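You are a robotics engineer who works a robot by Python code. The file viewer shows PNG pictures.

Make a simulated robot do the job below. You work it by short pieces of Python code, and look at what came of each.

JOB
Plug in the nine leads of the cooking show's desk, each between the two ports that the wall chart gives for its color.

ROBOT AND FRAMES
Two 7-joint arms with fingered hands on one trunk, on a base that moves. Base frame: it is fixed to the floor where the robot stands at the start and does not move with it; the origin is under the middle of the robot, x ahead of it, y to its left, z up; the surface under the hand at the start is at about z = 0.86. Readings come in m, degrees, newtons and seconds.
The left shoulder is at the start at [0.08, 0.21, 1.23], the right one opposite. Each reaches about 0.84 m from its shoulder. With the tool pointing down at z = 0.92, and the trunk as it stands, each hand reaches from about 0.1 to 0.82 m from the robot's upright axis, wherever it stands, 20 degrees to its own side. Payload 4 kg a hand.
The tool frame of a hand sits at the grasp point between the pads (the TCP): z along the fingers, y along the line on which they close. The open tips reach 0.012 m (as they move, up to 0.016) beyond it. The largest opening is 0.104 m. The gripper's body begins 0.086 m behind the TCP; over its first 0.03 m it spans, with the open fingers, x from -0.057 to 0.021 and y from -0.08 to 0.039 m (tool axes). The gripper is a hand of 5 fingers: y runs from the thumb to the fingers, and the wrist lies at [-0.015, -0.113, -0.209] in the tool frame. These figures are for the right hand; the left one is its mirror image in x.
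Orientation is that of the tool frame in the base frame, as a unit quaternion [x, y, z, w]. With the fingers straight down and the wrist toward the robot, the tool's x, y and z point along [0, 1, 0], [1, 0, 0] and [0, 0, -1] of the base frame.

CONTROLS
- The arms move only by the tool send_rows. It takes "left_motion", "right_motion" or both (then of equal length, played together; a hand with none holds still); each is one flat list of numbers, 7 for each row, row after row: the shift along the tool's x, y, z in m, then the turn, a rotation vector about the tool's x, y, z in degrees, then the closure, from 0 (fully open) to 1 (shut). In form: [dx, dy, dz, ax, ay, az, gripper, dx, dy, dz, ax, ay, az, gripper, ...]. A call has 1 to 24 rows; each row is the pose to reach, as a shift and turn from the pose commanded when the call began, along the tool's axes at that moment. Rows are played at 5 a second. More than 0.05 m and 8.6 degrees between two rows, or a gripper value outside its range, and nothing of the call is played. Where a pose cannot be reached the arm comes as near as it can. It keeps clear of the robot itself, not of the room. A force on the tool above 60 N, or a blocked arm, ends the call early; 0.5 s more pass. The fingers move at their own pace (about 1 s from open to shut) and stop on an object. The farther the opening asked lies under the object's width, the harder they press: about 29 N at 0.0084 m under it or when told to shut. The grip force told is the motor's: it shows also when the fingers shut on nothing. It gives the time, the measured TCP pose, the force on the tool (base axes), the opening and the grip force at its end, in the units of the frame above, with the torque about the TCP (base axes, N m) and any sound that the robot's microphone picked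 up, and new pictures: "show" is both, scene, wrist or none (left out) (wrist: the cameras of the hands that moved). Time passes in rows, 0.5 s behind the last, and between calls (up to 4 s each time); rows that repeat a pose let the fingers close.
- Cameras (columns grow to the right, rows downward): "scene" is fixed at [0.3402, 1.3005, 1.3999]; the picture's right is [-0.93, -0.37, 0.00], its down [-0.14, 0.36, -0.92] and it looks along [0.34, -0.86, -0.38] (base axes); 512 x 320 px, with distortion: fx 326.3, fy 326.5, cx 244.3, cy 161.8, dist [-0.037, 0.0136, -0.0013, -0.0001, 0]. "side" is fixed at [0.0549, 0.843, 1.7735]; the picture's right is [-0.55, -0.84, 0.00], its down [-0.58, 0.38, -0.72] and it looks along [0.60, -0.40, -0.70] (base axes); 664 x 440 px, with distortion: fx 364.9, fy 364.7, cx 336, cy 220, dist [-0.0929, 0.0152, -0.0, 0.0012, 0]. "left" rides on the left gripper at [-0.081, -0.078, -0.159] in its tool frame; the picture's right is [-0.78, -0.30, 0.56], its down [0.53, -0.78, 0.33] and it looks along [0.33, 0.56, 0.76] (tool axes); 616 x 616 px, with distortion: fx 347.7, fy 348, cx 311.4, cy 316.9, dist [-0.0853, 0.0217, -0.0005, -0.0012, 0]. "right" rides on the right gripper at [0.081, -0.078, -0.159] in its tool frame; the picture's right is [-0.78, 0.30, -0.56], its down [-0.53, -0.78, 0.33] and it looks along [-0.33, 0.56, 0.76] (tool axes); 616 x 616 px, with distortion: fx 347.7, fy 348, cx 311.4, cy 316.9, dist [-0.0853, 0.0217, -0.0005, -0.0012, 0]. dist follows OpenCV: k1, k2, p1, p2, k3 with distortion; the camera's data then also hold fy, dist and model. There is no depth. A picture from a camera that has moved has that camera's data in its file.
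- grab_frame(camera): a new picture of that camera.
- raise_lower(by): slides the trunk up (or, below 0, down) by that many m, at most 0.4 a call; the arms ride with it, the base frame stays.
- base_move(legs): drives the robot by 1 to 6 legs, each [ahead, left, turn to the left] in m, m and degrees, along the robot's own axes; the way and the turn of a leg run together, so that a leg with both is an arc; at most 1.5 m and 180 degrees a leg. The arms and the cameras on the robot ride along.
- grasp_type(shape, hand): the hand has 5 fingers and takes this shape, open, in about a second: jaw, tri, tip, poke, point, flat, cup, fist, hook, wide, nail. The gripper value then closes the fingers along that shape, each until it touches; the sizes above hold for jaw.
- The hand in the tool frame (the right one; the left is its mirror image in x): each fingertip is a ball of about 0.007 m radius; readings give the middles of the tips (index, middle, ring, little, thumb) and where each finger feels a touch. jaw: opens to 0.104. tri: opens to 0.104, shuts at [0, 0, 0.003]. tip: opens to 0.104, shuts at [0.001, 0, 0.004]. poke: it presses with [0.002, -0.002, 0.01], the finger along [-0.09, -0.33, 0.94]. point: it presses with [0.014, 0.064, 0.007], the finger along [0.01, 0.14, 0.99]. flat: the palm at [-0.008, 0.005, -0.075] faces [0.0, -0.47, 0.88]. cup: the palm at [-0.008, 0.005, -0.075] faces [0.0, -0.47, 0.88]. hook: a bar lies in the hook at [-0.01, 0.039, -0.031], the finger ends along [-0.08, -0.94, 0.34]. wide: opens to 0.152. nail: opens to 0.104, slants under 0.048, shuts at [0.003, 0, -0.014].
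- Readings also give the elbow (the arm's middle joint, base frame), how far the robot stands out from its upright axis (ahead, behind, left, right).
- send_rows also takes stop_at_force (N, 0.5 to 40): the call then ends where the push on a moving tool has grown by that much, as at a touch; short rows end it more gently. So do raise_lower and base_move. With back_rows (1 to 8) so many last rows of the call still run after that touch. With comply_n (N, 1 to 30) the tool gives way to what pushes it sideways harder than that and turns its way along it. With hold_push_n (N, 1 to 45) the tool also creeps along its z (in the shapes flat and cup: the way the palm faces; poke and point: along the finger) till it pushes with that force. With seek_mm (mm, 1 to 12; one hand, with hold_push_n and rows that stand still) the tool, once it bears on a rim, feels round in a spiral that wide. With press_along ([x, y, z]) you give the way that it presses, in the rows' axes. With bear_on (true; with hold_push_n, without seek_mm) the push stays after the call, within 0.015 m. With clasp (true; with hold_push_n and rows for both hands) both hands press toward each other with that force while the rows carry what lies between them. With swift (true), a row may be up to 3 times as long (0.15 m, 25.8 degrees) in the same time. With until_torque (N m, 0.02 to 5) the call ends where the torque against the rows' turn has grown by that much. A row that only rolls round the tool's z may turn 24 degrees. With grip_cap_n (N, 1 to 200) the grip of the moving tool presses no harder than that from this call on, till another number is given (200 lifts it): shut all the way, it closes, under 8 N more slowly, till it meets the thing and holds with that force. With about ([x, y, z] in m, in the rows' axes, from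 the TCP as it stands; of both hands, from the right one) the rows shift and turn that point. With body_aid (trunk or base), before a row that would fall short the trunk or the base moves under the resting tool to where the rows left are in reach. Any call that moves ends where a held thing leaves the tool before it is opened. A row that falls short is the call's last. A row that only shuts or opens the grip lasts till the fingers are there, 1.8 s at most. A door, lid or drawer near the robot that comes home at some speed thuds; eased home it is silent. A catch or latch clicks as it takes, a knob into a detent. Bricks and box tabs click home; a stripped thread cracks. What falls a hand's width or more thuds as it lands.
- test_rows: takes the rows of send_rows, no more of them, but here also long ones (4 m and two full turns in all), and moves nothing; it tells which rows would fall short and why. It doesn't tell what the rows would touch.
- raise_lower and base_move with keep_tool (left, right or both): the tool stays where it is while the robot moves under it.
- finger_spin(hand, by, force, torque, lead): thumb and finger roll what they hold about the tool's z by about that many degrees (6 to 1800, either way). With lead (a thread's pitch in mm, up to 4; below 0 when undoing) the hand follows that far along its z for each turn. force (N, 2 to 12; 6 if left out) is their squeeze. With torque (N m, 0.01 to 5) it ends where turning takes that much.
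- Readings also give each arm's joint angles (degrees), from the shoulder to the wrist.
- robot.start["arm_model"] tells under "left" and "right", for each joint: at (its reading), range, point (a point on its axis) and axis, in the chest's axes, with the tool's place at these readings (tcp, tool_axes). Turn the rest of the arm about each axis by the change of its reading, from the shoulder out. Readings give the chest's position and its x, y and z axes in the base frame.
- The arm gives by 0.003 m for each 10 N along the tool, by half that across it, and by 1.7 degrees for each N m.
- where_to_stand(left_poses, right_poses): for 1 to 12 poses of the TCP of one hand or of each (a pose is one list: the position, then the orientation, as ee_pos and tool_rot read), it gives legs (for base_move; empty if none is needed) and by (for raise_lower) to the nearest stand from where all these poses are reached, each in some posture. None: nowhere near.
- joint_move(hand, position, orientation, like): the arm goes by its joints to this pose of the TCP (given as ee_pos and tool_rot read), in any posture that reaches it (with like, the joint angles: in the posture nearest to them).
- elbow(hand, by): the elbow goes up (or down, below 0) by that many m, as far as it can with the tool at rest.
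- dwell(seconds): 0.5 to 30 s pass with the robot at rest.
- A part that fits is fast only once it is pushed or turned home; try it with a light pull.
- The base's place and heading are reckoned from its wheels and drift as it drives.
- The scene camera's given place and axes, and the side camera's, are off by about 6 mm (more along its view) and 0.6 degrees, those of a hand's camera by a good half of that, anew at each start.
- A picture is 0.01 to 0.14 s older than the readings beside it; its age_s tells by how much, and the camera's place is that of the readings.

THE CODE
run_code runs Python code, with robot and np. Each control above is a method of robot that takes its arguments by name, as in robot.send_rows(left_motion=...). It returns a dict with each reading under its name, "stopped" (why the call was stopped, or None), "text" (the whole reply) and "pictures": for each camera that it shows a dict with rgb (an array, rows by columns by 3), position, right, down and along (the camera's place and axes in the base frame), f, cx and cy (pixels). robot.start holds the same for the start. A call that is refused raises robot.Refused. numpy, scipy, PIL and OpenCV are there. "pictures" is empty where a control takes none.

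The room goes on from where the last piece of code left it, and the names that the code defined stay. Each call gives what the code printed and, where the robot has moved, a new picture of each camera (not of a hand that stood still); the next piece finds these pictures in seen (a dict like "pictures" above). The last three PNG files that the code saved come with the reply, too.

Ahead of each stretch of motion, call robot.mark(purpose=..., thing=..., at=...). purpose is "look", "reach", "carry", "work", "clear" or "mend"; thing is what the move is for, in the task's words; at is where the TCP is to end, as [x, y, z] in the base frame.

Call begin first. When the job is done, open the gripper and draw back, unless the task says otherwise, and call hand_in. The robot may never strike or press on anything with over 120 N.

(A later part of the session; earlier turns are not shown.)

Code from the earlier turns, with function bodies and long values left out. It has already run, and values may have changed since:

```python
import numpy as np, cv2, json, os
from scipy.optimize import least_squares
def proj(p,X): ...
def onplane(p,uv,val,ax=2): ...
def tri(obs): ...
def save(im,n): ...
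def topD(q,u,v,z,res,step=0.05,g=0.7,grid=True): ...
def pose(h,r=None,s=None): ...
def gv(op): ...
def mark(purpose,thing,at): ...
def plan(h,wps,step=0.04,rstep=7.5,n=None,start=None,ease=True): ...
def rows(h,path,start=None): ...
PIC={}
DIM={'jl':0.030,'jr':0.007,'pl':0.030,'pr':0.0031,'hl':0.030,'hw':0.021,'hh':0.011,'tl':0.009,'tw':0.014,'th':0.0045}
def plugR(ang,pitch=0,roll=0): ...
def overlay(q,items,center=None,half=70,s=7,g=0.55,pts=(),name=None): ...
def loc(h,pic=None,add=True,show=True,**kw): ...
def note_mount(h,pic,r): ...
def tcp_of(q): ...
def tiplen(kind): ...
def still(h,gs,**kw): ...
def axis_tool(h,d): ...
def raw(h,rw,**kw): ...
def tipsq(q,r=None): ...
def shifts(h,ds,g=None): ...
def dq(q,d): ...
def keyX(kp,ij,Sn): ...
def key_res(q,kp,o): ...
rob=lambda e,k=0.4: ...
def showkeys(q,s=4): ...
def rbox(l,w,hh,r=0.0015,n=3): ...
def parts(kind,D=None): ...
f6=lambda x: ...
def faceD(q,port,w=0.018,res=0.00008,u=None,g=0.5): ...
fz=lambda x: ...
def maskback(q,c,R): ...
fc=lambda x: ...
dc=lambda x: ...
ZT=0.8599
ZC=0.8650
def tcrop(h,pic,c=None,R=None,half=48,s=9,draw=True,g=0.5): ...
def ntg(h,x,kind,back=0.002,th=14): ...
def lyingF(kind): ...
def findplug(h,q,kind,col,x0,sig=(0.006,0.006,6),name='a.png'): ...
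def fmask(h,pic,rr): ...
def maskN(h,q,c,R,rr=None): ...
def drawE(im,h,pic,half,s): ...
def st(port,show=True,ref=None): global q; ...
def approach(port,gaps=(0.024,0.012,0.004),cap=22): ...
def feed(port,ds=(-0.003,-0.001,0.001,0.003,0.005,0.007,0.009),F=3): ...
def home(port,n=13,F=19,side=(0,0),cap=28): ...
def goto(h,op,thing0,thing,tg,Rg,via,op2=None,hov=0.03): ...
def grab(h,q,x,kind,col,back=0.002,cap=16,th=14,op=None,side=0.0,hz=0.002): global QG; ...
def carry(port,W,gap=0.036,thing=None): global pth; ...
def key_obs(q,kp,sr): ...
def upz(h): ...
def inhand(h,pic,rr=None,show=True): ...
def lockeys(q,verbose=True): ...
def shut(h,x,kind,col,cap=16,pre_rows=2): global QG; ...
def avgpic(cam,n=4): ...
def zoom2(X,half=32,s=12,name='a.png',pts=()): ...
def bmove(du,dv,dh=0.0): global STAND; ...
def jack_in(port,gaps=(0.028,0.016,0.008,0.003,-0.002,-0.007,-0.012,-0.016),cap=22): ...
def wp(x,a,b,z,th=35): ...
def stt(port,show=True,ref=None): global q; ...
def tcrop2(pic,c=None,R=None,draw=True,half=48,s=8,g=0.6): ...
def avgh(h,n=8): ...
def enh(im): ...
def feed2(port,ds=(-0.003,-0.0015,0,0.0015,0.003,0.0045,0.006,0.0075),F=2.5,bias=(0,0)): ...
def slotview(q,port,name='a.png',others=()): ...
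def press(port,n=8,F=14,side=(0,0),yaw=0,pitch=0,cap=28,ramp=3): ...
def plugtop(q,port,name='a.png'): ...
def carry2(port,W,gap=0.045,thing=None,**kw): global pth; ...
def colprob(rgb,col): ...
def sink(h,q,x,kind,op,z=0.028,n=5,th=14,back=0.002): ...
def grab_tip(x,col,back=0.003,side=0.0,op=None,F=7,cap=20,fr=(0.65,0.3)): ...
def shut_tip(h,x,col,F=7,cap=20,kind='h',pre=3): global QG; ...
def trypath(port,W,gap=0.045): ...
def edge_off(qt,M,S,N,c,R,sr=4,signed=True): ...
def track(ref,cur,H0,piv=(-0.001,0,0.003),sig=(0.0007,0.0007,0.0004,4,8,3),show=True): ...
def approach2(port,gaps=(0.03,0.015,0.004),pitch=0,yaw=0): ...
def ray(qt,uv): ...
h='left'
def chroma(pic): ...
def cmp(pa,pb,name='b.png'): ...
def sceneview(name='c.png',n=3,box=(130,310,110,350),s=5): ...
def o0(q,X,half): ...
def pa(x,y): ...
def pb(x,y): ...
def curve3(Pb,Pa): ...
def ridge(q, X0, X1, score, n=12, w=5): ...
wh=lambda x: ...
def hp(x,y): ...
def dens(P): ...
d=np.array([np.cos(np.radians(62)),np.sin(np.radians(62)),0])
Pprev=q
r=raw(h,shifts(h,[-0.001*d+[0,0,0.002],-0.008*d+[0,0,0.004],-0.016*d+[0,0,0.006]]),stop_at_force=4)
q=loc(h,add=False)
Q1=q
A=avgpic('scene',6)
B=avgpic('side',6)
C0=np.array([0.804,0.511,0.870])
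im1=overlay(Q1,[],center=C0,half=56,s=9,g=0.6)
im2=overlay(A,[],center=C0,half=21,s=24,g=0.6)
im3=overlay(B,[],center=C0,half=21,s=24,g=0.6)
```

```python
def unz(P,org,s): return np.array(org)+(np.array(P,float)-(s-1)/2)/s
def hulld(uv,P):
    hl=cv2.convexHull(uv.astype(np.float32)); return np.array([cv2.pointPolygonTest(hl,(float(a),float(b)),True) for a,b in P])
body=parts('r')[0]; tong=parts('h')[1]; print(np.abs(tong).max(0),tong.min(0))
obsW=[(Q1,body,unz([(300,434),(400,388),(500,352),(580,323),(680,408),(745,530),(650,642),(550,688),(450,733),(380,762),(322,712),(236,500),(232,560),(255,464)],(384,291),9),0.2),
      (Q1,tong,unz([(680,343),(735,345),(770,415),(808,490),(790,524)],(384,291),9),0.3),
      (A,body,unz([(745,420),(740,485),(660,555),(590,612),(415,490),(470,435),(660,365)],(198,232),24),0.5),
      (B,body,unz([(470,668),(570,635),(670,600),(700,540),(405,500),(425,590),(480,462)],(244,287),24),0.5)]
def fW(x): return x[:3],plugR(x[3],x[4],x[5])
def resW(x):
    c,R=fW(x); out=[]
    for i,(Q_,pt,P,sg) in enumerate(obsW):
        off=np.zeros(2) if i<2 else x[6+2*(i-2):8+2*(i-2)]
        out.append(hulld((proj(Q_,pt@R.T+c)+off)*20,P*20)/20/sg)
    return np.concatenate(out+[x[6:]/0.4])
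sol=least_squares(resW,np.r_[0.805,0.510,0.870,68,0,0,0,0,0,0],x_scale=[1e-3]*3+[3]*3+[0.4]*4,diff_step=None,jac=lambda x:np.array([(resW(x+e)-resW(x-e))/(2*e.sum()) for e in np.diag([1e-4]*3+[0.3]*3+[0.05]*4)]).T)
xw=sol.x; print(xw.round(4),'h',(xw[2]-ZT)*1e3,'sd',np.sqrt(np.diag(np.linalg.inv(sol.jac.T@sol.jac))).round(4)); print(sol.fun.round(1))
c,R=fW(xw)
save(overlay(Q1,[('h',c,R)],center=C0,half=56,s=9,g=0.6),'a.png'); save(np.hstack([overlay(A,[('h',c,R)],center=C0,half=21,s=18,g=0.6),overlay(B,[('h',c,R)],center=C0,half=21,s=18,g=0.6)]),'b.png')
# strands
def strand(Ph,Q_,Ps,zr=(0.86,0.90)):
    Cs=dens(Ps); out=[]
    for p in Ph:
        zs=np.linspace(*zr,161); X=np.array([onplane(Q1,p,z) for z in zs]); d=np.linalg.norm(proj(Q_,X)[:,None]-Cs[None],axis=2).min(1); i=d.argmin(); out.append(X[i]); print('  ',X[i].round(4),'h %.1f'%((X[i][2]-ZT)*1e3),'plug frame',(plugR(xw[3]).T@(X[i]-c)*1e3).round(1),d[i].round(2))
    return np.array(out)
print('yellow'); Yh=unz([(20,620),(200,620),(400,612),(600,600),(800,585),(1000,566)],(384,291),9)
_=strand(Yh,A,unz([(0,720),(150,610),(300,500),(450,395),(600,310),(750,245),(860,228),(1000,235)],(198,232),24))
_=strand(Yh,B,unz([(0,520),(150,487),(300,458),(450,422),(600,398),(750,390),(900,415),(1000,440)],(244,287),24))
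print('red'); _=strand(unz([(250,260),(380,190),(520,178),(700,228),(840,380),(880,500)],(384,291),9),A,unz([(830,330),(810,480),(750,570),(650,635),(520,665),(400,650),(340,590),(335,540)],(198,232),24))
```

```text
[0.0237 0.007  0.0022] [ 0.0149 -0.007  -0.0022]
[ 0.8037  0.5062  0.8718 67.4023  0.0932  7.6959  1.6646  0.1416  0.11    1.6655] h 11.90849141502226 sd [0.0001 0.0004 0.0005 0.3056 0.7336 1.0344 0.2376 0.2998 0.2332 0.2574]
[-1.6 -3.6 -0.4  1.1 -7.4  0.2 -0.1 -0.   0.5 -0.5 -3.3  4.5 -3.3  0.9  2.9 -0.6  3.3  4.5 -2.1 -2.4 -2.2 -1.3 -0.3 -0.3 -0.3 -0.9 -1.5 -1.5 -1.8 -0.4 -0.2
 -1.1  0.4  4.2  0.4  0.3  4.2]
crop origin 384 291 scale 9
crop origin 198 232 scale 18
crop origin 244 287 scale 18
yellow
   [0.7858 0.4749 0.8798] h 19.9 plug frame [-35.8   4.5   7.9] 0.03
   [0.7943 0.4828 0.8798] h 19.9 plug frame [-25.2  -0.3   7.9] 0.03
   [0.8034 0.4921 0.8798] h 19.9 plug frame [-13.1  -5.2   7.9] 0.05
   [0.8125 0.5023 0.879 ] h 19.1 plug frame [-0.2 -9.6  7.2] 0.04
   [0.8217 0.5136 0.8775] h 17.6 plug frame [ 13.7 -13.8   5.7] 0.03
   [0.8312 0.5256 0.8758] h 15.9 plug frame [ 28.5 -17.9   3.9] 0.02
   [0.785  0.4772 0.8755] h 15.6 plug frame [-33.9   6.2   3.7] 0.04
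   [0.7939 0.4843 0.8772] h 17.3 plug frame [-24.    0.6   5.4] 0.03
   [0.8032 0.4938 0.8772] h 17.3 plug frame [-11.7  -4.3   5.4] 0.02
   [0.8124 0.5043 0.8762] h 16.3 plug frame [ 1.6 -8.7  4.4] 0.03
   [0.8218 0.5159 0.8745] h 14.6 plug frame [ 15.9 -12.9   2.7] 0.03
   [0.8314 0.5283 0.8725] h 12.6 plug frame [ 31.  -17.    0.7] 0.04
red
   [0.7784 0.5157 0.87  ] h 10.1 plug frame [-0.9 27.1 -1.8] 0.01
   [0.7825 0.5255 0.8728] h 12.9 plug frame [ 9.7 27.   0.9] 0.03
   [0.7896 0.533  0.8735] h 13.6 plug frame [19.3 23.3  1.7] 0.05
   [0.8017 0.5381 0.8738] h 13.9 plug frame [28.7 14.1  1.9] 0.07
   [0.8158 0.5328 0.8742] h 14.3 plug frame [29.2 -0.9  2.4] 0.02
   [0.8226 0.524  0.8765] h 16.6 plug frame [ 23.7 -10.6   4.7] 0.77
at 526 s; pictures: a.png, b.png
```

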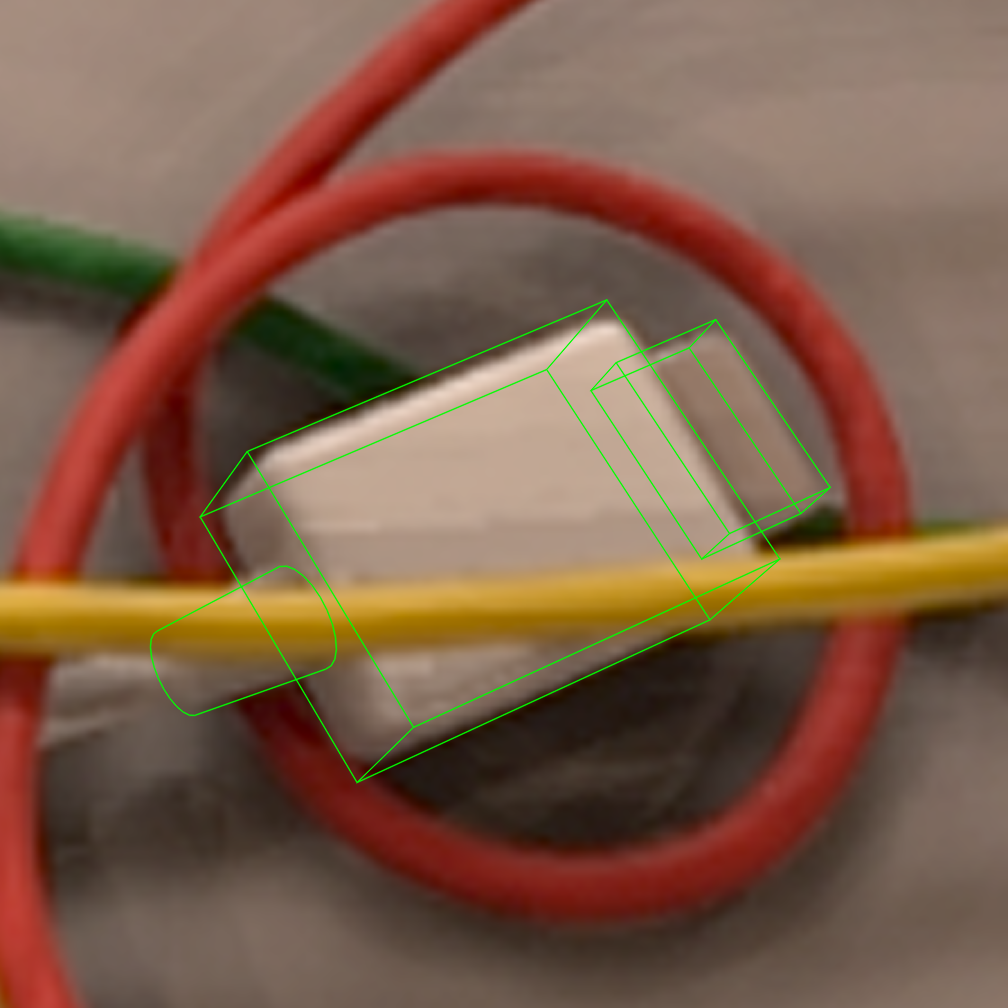

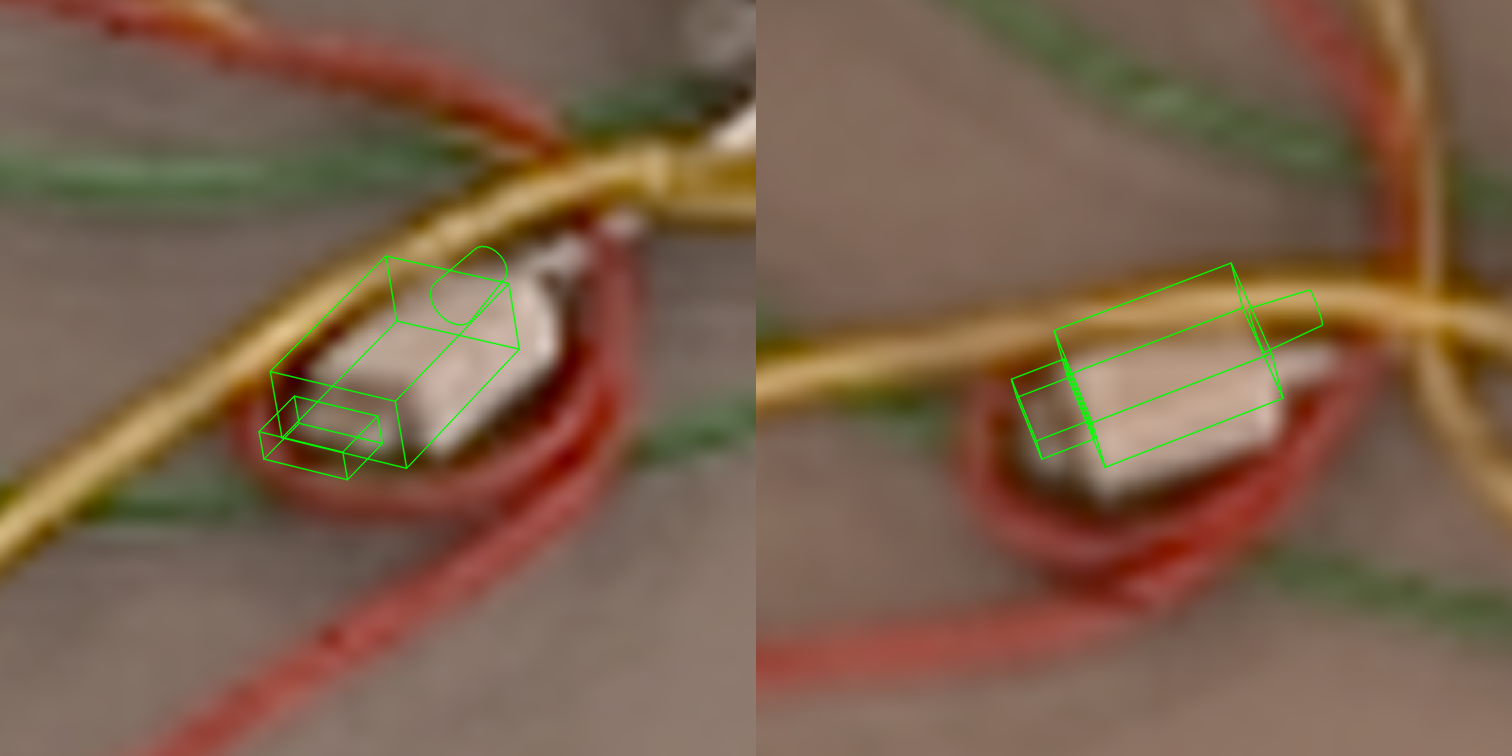

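```python
xW=np.array([0.8036,0.5068,67.4])
g=gv(0.006); p,R=tcp_of(q)
way=[(p+[0.001,0.002,0.018],R,g),wp(xW,-0.04,0.008,0.046)+(g,),wp(xW,-0.005,0.009,0.042)+(g,),wp(xW,0.004,0.009,0.031)+(g,)]
pth=plan(h,way,start=(p,R),step=0.022)
rw=rows(h,[(a,b,g) for a,b,_ in pth],start=(p,R)); print(robot.test_rows(left_motion=rw)['text'][:100])
mark('mend','white lead, take its plug instead of the cord',pth[-1][0])
r=raw(h,rw); note_mount(h,PIC[h],r); avgh(h,4); q=loc(h,add=False); Q2=q
print(r['left_fingertips'],r.get('left_touch'))
c,R=fW(xw)
overlay(q,[('h',c,R)],center=c,half=64,s=8,name='a.png',pts=tipsq(q))
for X,_ in tipsq(q): print((plugR(xW[2]).T@(X-[xW[0],xW[1],ZT])*1e3).round(1))
zoom2([0.804,0.508,ZC+0.012],half=24,s=16,name='b.png')
```

```text
every row is in reach
left fingertips at the last pose, as now bent (base frame): [[0.64, 0.7, 0.894
left t 529.6 pos [0.6384, 0.6969, 0.8942] F [-0.3, 0.9, -0.3] M [0.04, -0.01, -0.01] open 0.0043 grip 0.1 q [-17.1, 41.2, 52.0, 73.0, -81.3, -95.1, 130.9] elb [0.5399, 0.3301, 0.9876]
  stopped: None {"left joints allow a turn about the tool's z of": [140.0, -70.0]}
   D [0.795  0.513  0.8942] F desk [-0.1  0.9 -0.3]
left 2 
   view shift mm [0. 0. 0.] deg [0. 0. 0.]
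[[-0.0004, 0.0101, 0.0042], [0.0099, -0.0035, -0.0468], [0.0251, -0.007, -0.0551], [0.036, -0.0076, -0.062], [0.0004, -0.0109, 0.003]] None
crop origin 252 356 scale 8
[ 5.  20.7 32. ]
[ 3.7 -0.4 32.4]
at 530 s; pictures: scene, left, side, a.png, b.png
```

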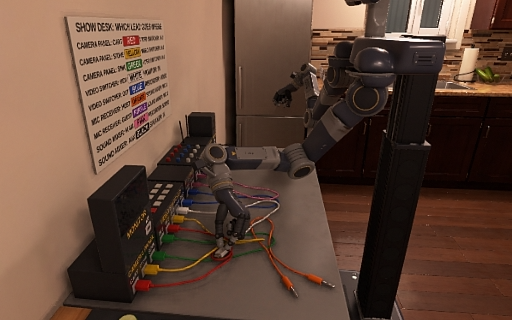

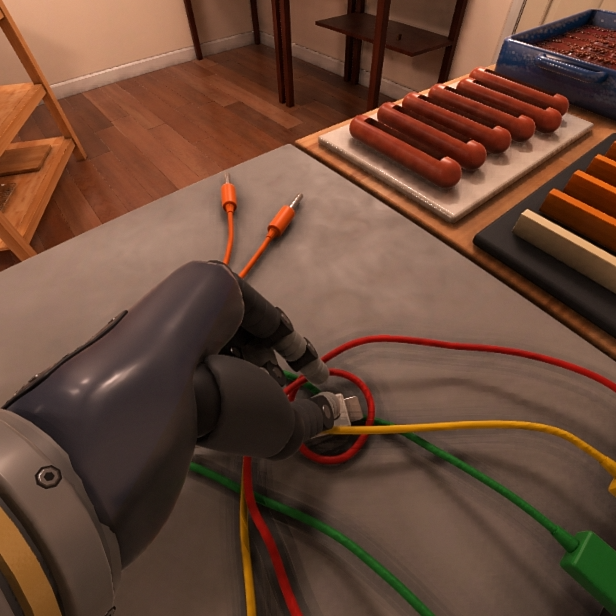

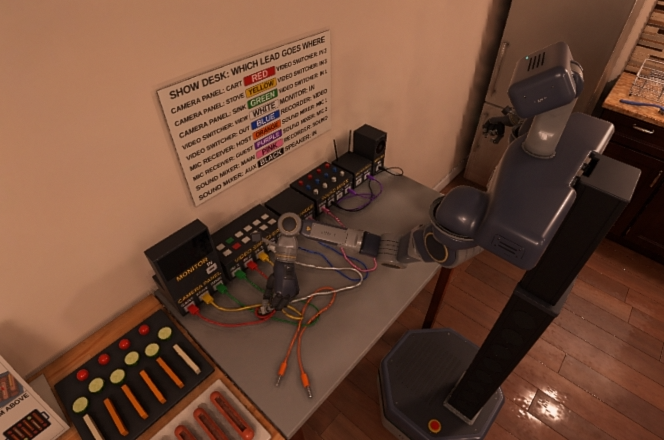

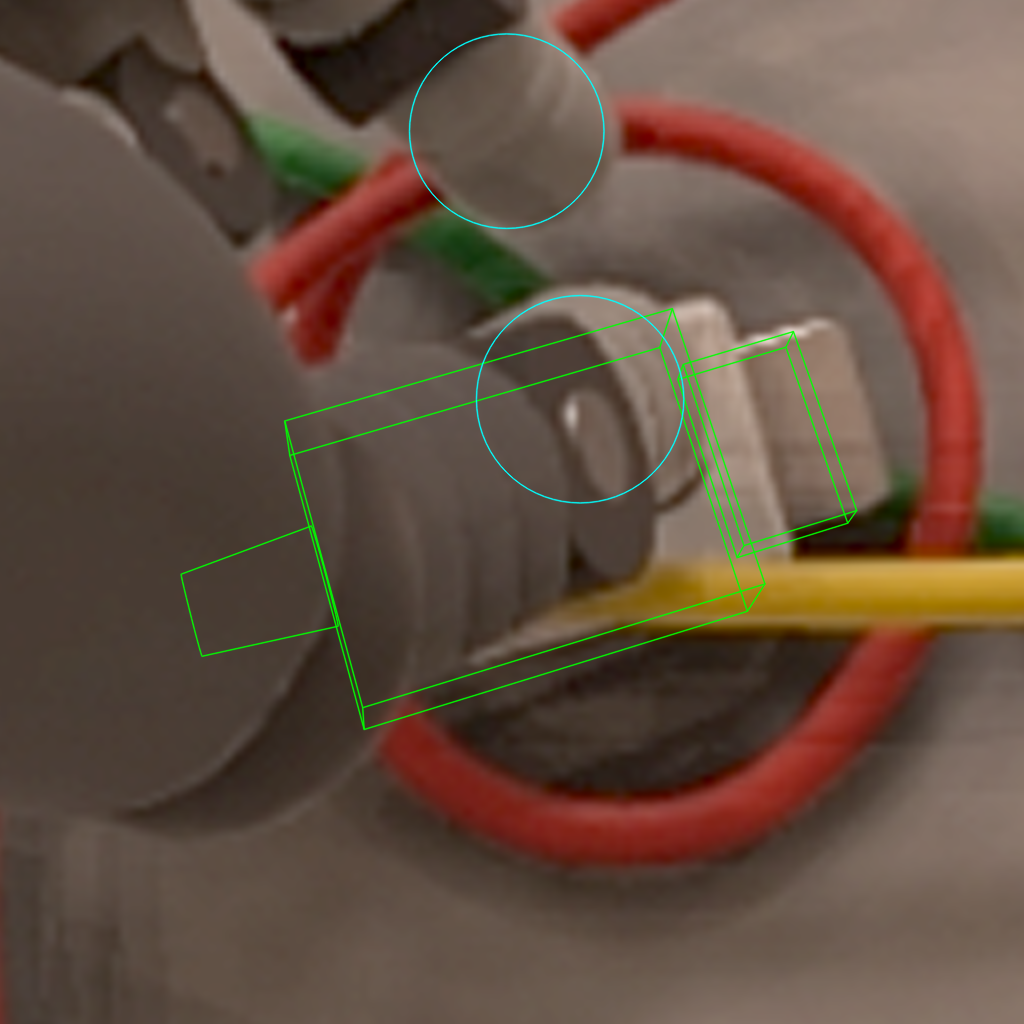

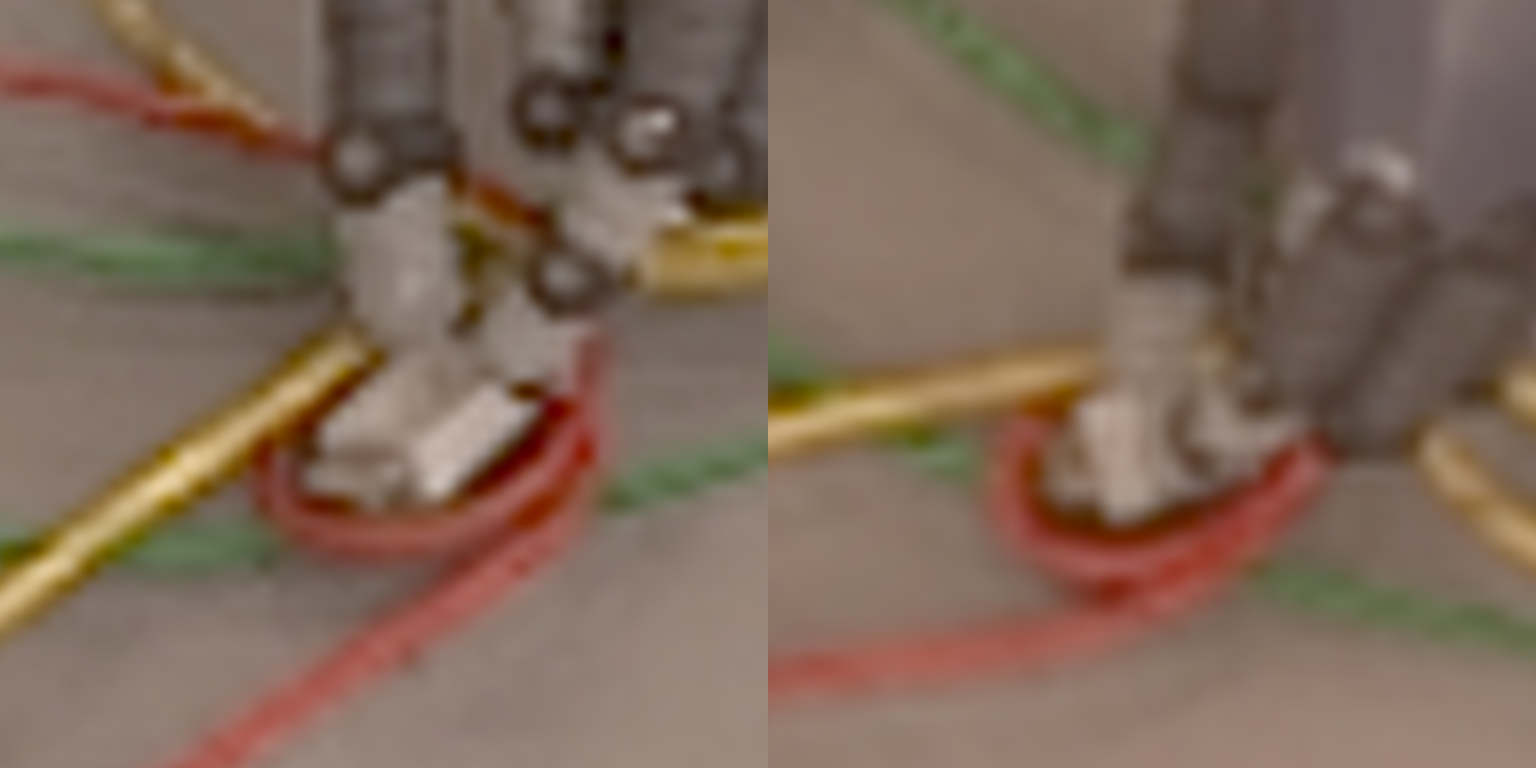

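```python
def two(qa,qb,u,v,z,res):
    a,b=[enh(topD(q_,u,v,z,res,grid=False)) for q_ in (qa,qb)]
    return np.stack([a[...,0],b[...,0],b[...,0]],2)
save(two(Q1,Q2,(0.52,0.90),(0.40,0.72),ZT+0.004,0.0003),'a.png')
save(np.hstack([two(Q1,Q2,(0.765,0.845),(0.475,0.555),ZT+z_,0.00015) for z_ in (0.007,0.012,0.017)]),'b.png')
for nm,p1,p2 in [('tongue L',(718,335),(826,322)),('tongue R',(818,502),(890,492)),('body FL',(612,320),(706,300))]:
    X,e=tri([(Q1,unz(p1,(384,291),9)),(Q2,unz(p2,(252,356),8))]); print(nm,X.round(4),'h',round((X[2]-ZT)*1e3,1),e)
```

```text
tongue L [0.8066 0.5351 0.8687] h 8.8 [array([-0.3, -0.6]), array([0.2, 0.7])]
tongue R [0.819  0.5309 0.8645] h 4.6 [array([-0.4, -0.6]), array([0.3, 0.7])]
body FL [0.8005 0.5279 0.8725] h 12.6 [array([-0.4, -0.8]), array([0.3, 0.9])]
at 530 s; pictures: a.png, b.png
```

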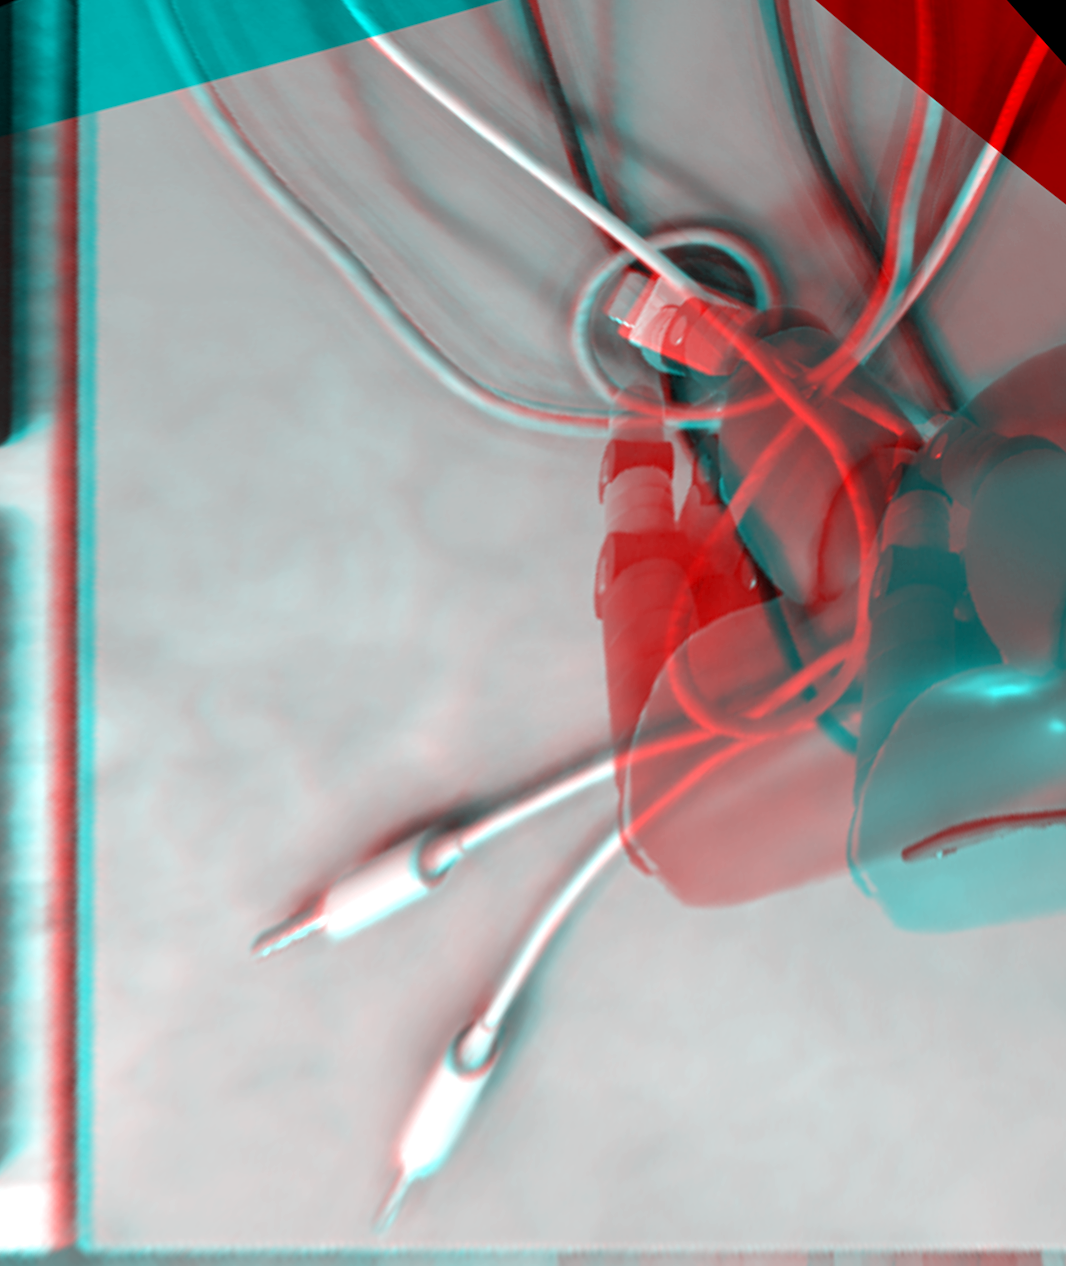

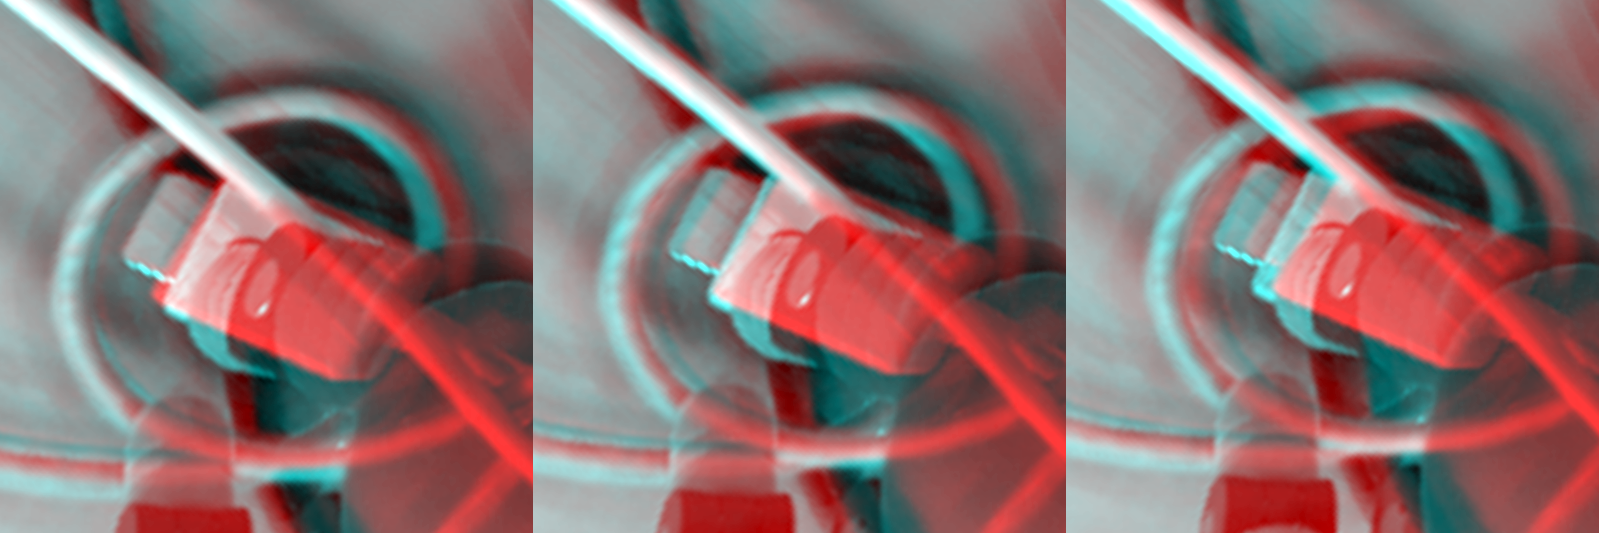

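```python
xW=np.array([0.8042,0.5101,67.4])
seq=[(0.0015,0.009,0.0262,0.006),(0.0015,0.009,0.0255,0.006),(0.0015,0.0065,0.025,0.011),(0.0015,0.004,0.0243,0.016),(0.001,0.0015,0.0228,0.0215),(0.0,-0.0008,0.0205,0.0275),(-0.001,-0.0008,0.017,0.0275),(-0.0025,-0.0005,0.0138,0.0275)]
rw=rows(h,[wp(xW,a,b,z)+(gv(o),) for a,b,z,o in seq],start=tcp_of(q))
r=raw(h,rw); note_mount(h,PIC[h],r); avgh(h,4); q=loc(h,add=False); Q3=q
print(r['left_fingertips'],r.get('left_touch'))
c,R=np.array([xW[0],xW[1],ZT+0.0095]),plugR(xW[2],0,6)
overlay(q,[('h',c,R)],center=c,half=64,s=8,name='a.png',pts=tipsq(q))
for X,_ in tipsq(q): print((plugR(xW[2]).T@(X-[xW[0],xW[1],ZT])*1e3).round(1))
zoom2([0.804,0.508,ZC+0.012],half=24,s=16,name='b.png')
```

```text
left t 531.6 pos [0.6462, 0.6918, 0.8758] F [-0.6, 1.2, 3.6] M [0.02, 0.04, -0.03] open 0.0278 grip 0.1 q [-17.5, 40.5, 52.1, 70.3, -80.1, -94.0, 134.1] elb [0.5366, 0.3285, 0.9877]
  stopped: None {"left joints allow a turn about the tool's z of": [140.0, -70.0]}
   D [0.8012 0.506  0.8758] F desk [-0.3  1.3  3.6]
left 2 
   view shift mm [0. 0. 0.] deg [0. 0. 0.]
[[-0.0007, 0.0199, 0.0044], [0.0099, -0.0035, -0.0468], [0.0251, -0.007, -0.0551], [0.036, -0.0076, -0.062], [0.0002, -0.0226, 0.0029]] None
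crop origin 259 327 scale 8
[-1.1 21.  13.2]
[ -2.9 -21.5  14.2]
at 532 s; pictures: scene, left, side, a.png, b.png
```

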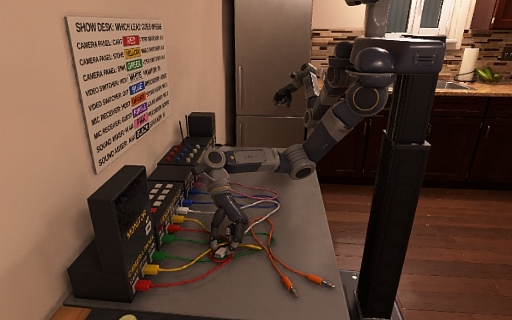

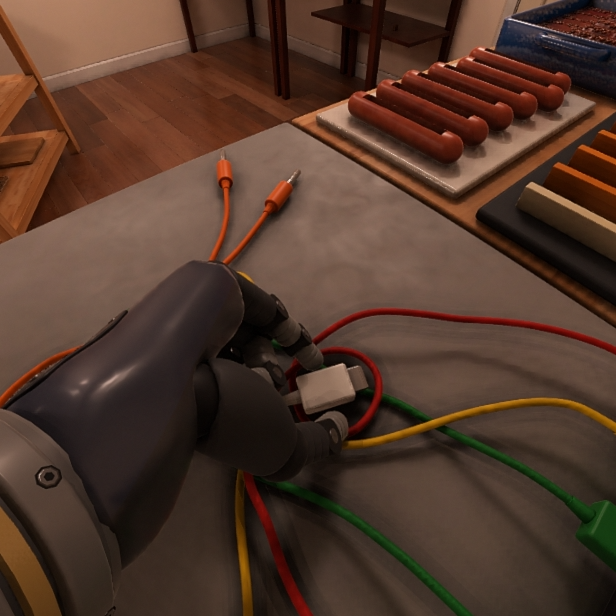

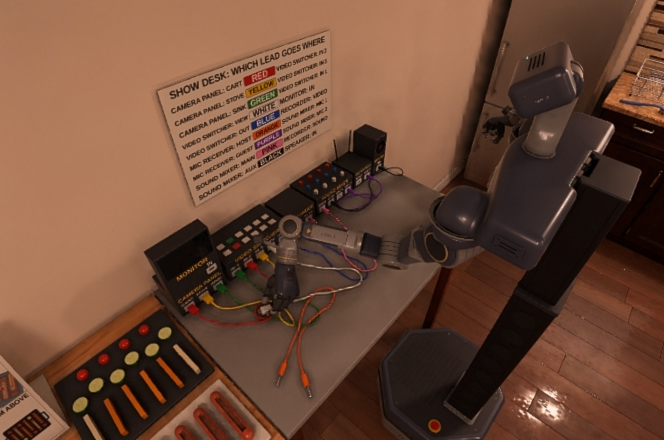

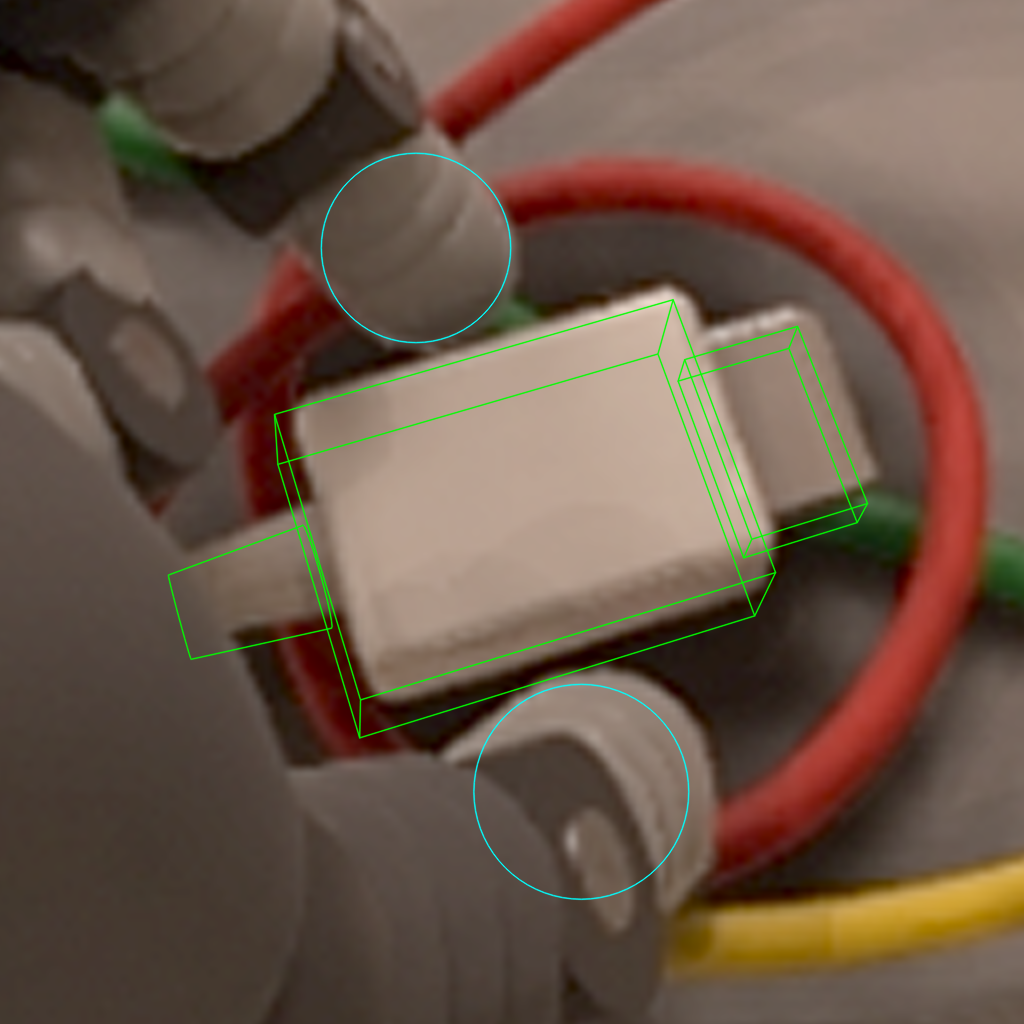

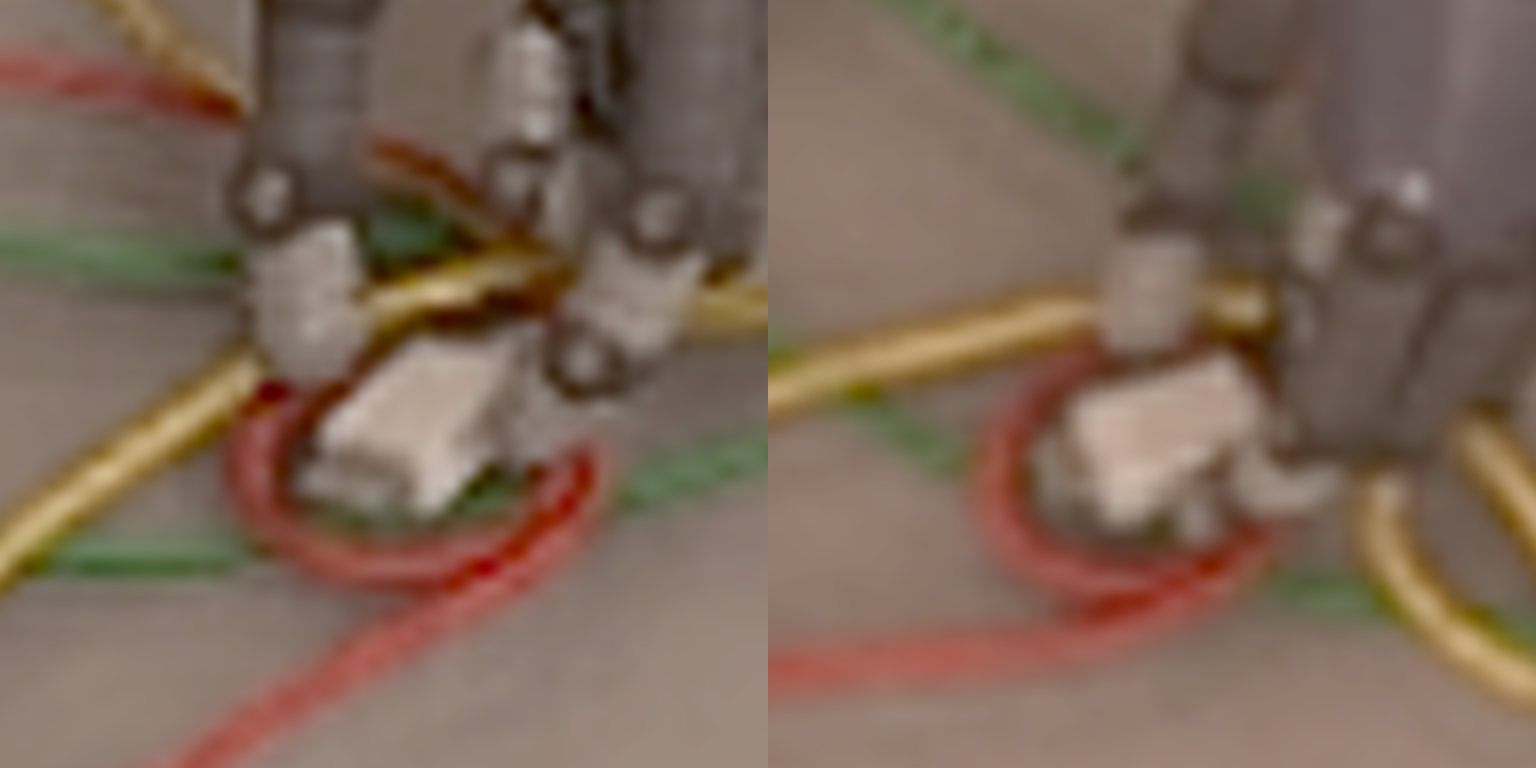

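```python
r=still(h,[1,1,1],hold_push_n=4,press_along=axis_tool(h,[0,0,-1]),grip_cap_n=20); note_mount(h,PIC[h],r); avgh(h,5); q=loc(h,add=False); QG=q
print(r['left_fingertips'],r.get('left_touch'))
c,R=np.array([xW[0],xW[1],ZT+0.0095]),plugR(xW[2],0,0)
overlay(q,[],center=c,half=56,s=9,name='a.png',pts=tipsq(q))
for X,_ in tipsq(q): print((plugR(xW[2]).T@(X-[xW[0],xW[1],ZT])*1e3).round(1))
zoom2([0.804,0.508,ZC+0.012],half=24,s=16,name='b.png')
```

```text
left t 533.5 pos [0.6469, 0.6912, 0.8765] F [-0.2, 1.6, 4.1] M [-0.03, -0.05, 0.01] open 0.0125 grip 19.9 q [-17.6, 40.5, 52.2, 70.2, -79.9, -94.0, 134.4] elb [0.5366, 0.3285, 0.9877]
  stopped: None {'left_mean force': [0.24, 1.21, 4.24], 'left_touch': [[-0.0017, 0.01, 0.0051], None, None, None, [0.0006, -0.0117, 0.0054]], 'right_mean force': [0.0, -0.09, 0.21], "left joints allow a turn about the tool's z of": [140.0, -70.0]}
   D [0.8017 0.5053 0.8765] tips [-0.0017, 0.0129, 0.0038] [-0.0005, -0.0163, 0.0032]
left 2 
   view shift mm [0. 0. 0.] deg [0. 0. 0.]
[[-0.0017, 0.0129, 0.0038], [0.0095, -0.003, -0.0574], [0.0251, -0.0054, -0.0652], [0.0375, -0.0055, -0.0697], [-0.0005, -0.0163, 0.0032]] [[-0.0017, 0.01, 0.0051], None, None, None, [0.0006, -0.0117, 0.0054]]
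crop origin 268 333 scale 9
[-1.4 13.8 12.5]
[ -2.8 -15.4  12.6]
at 534 s; pictures: scene, left, side, a.png, b.png
```

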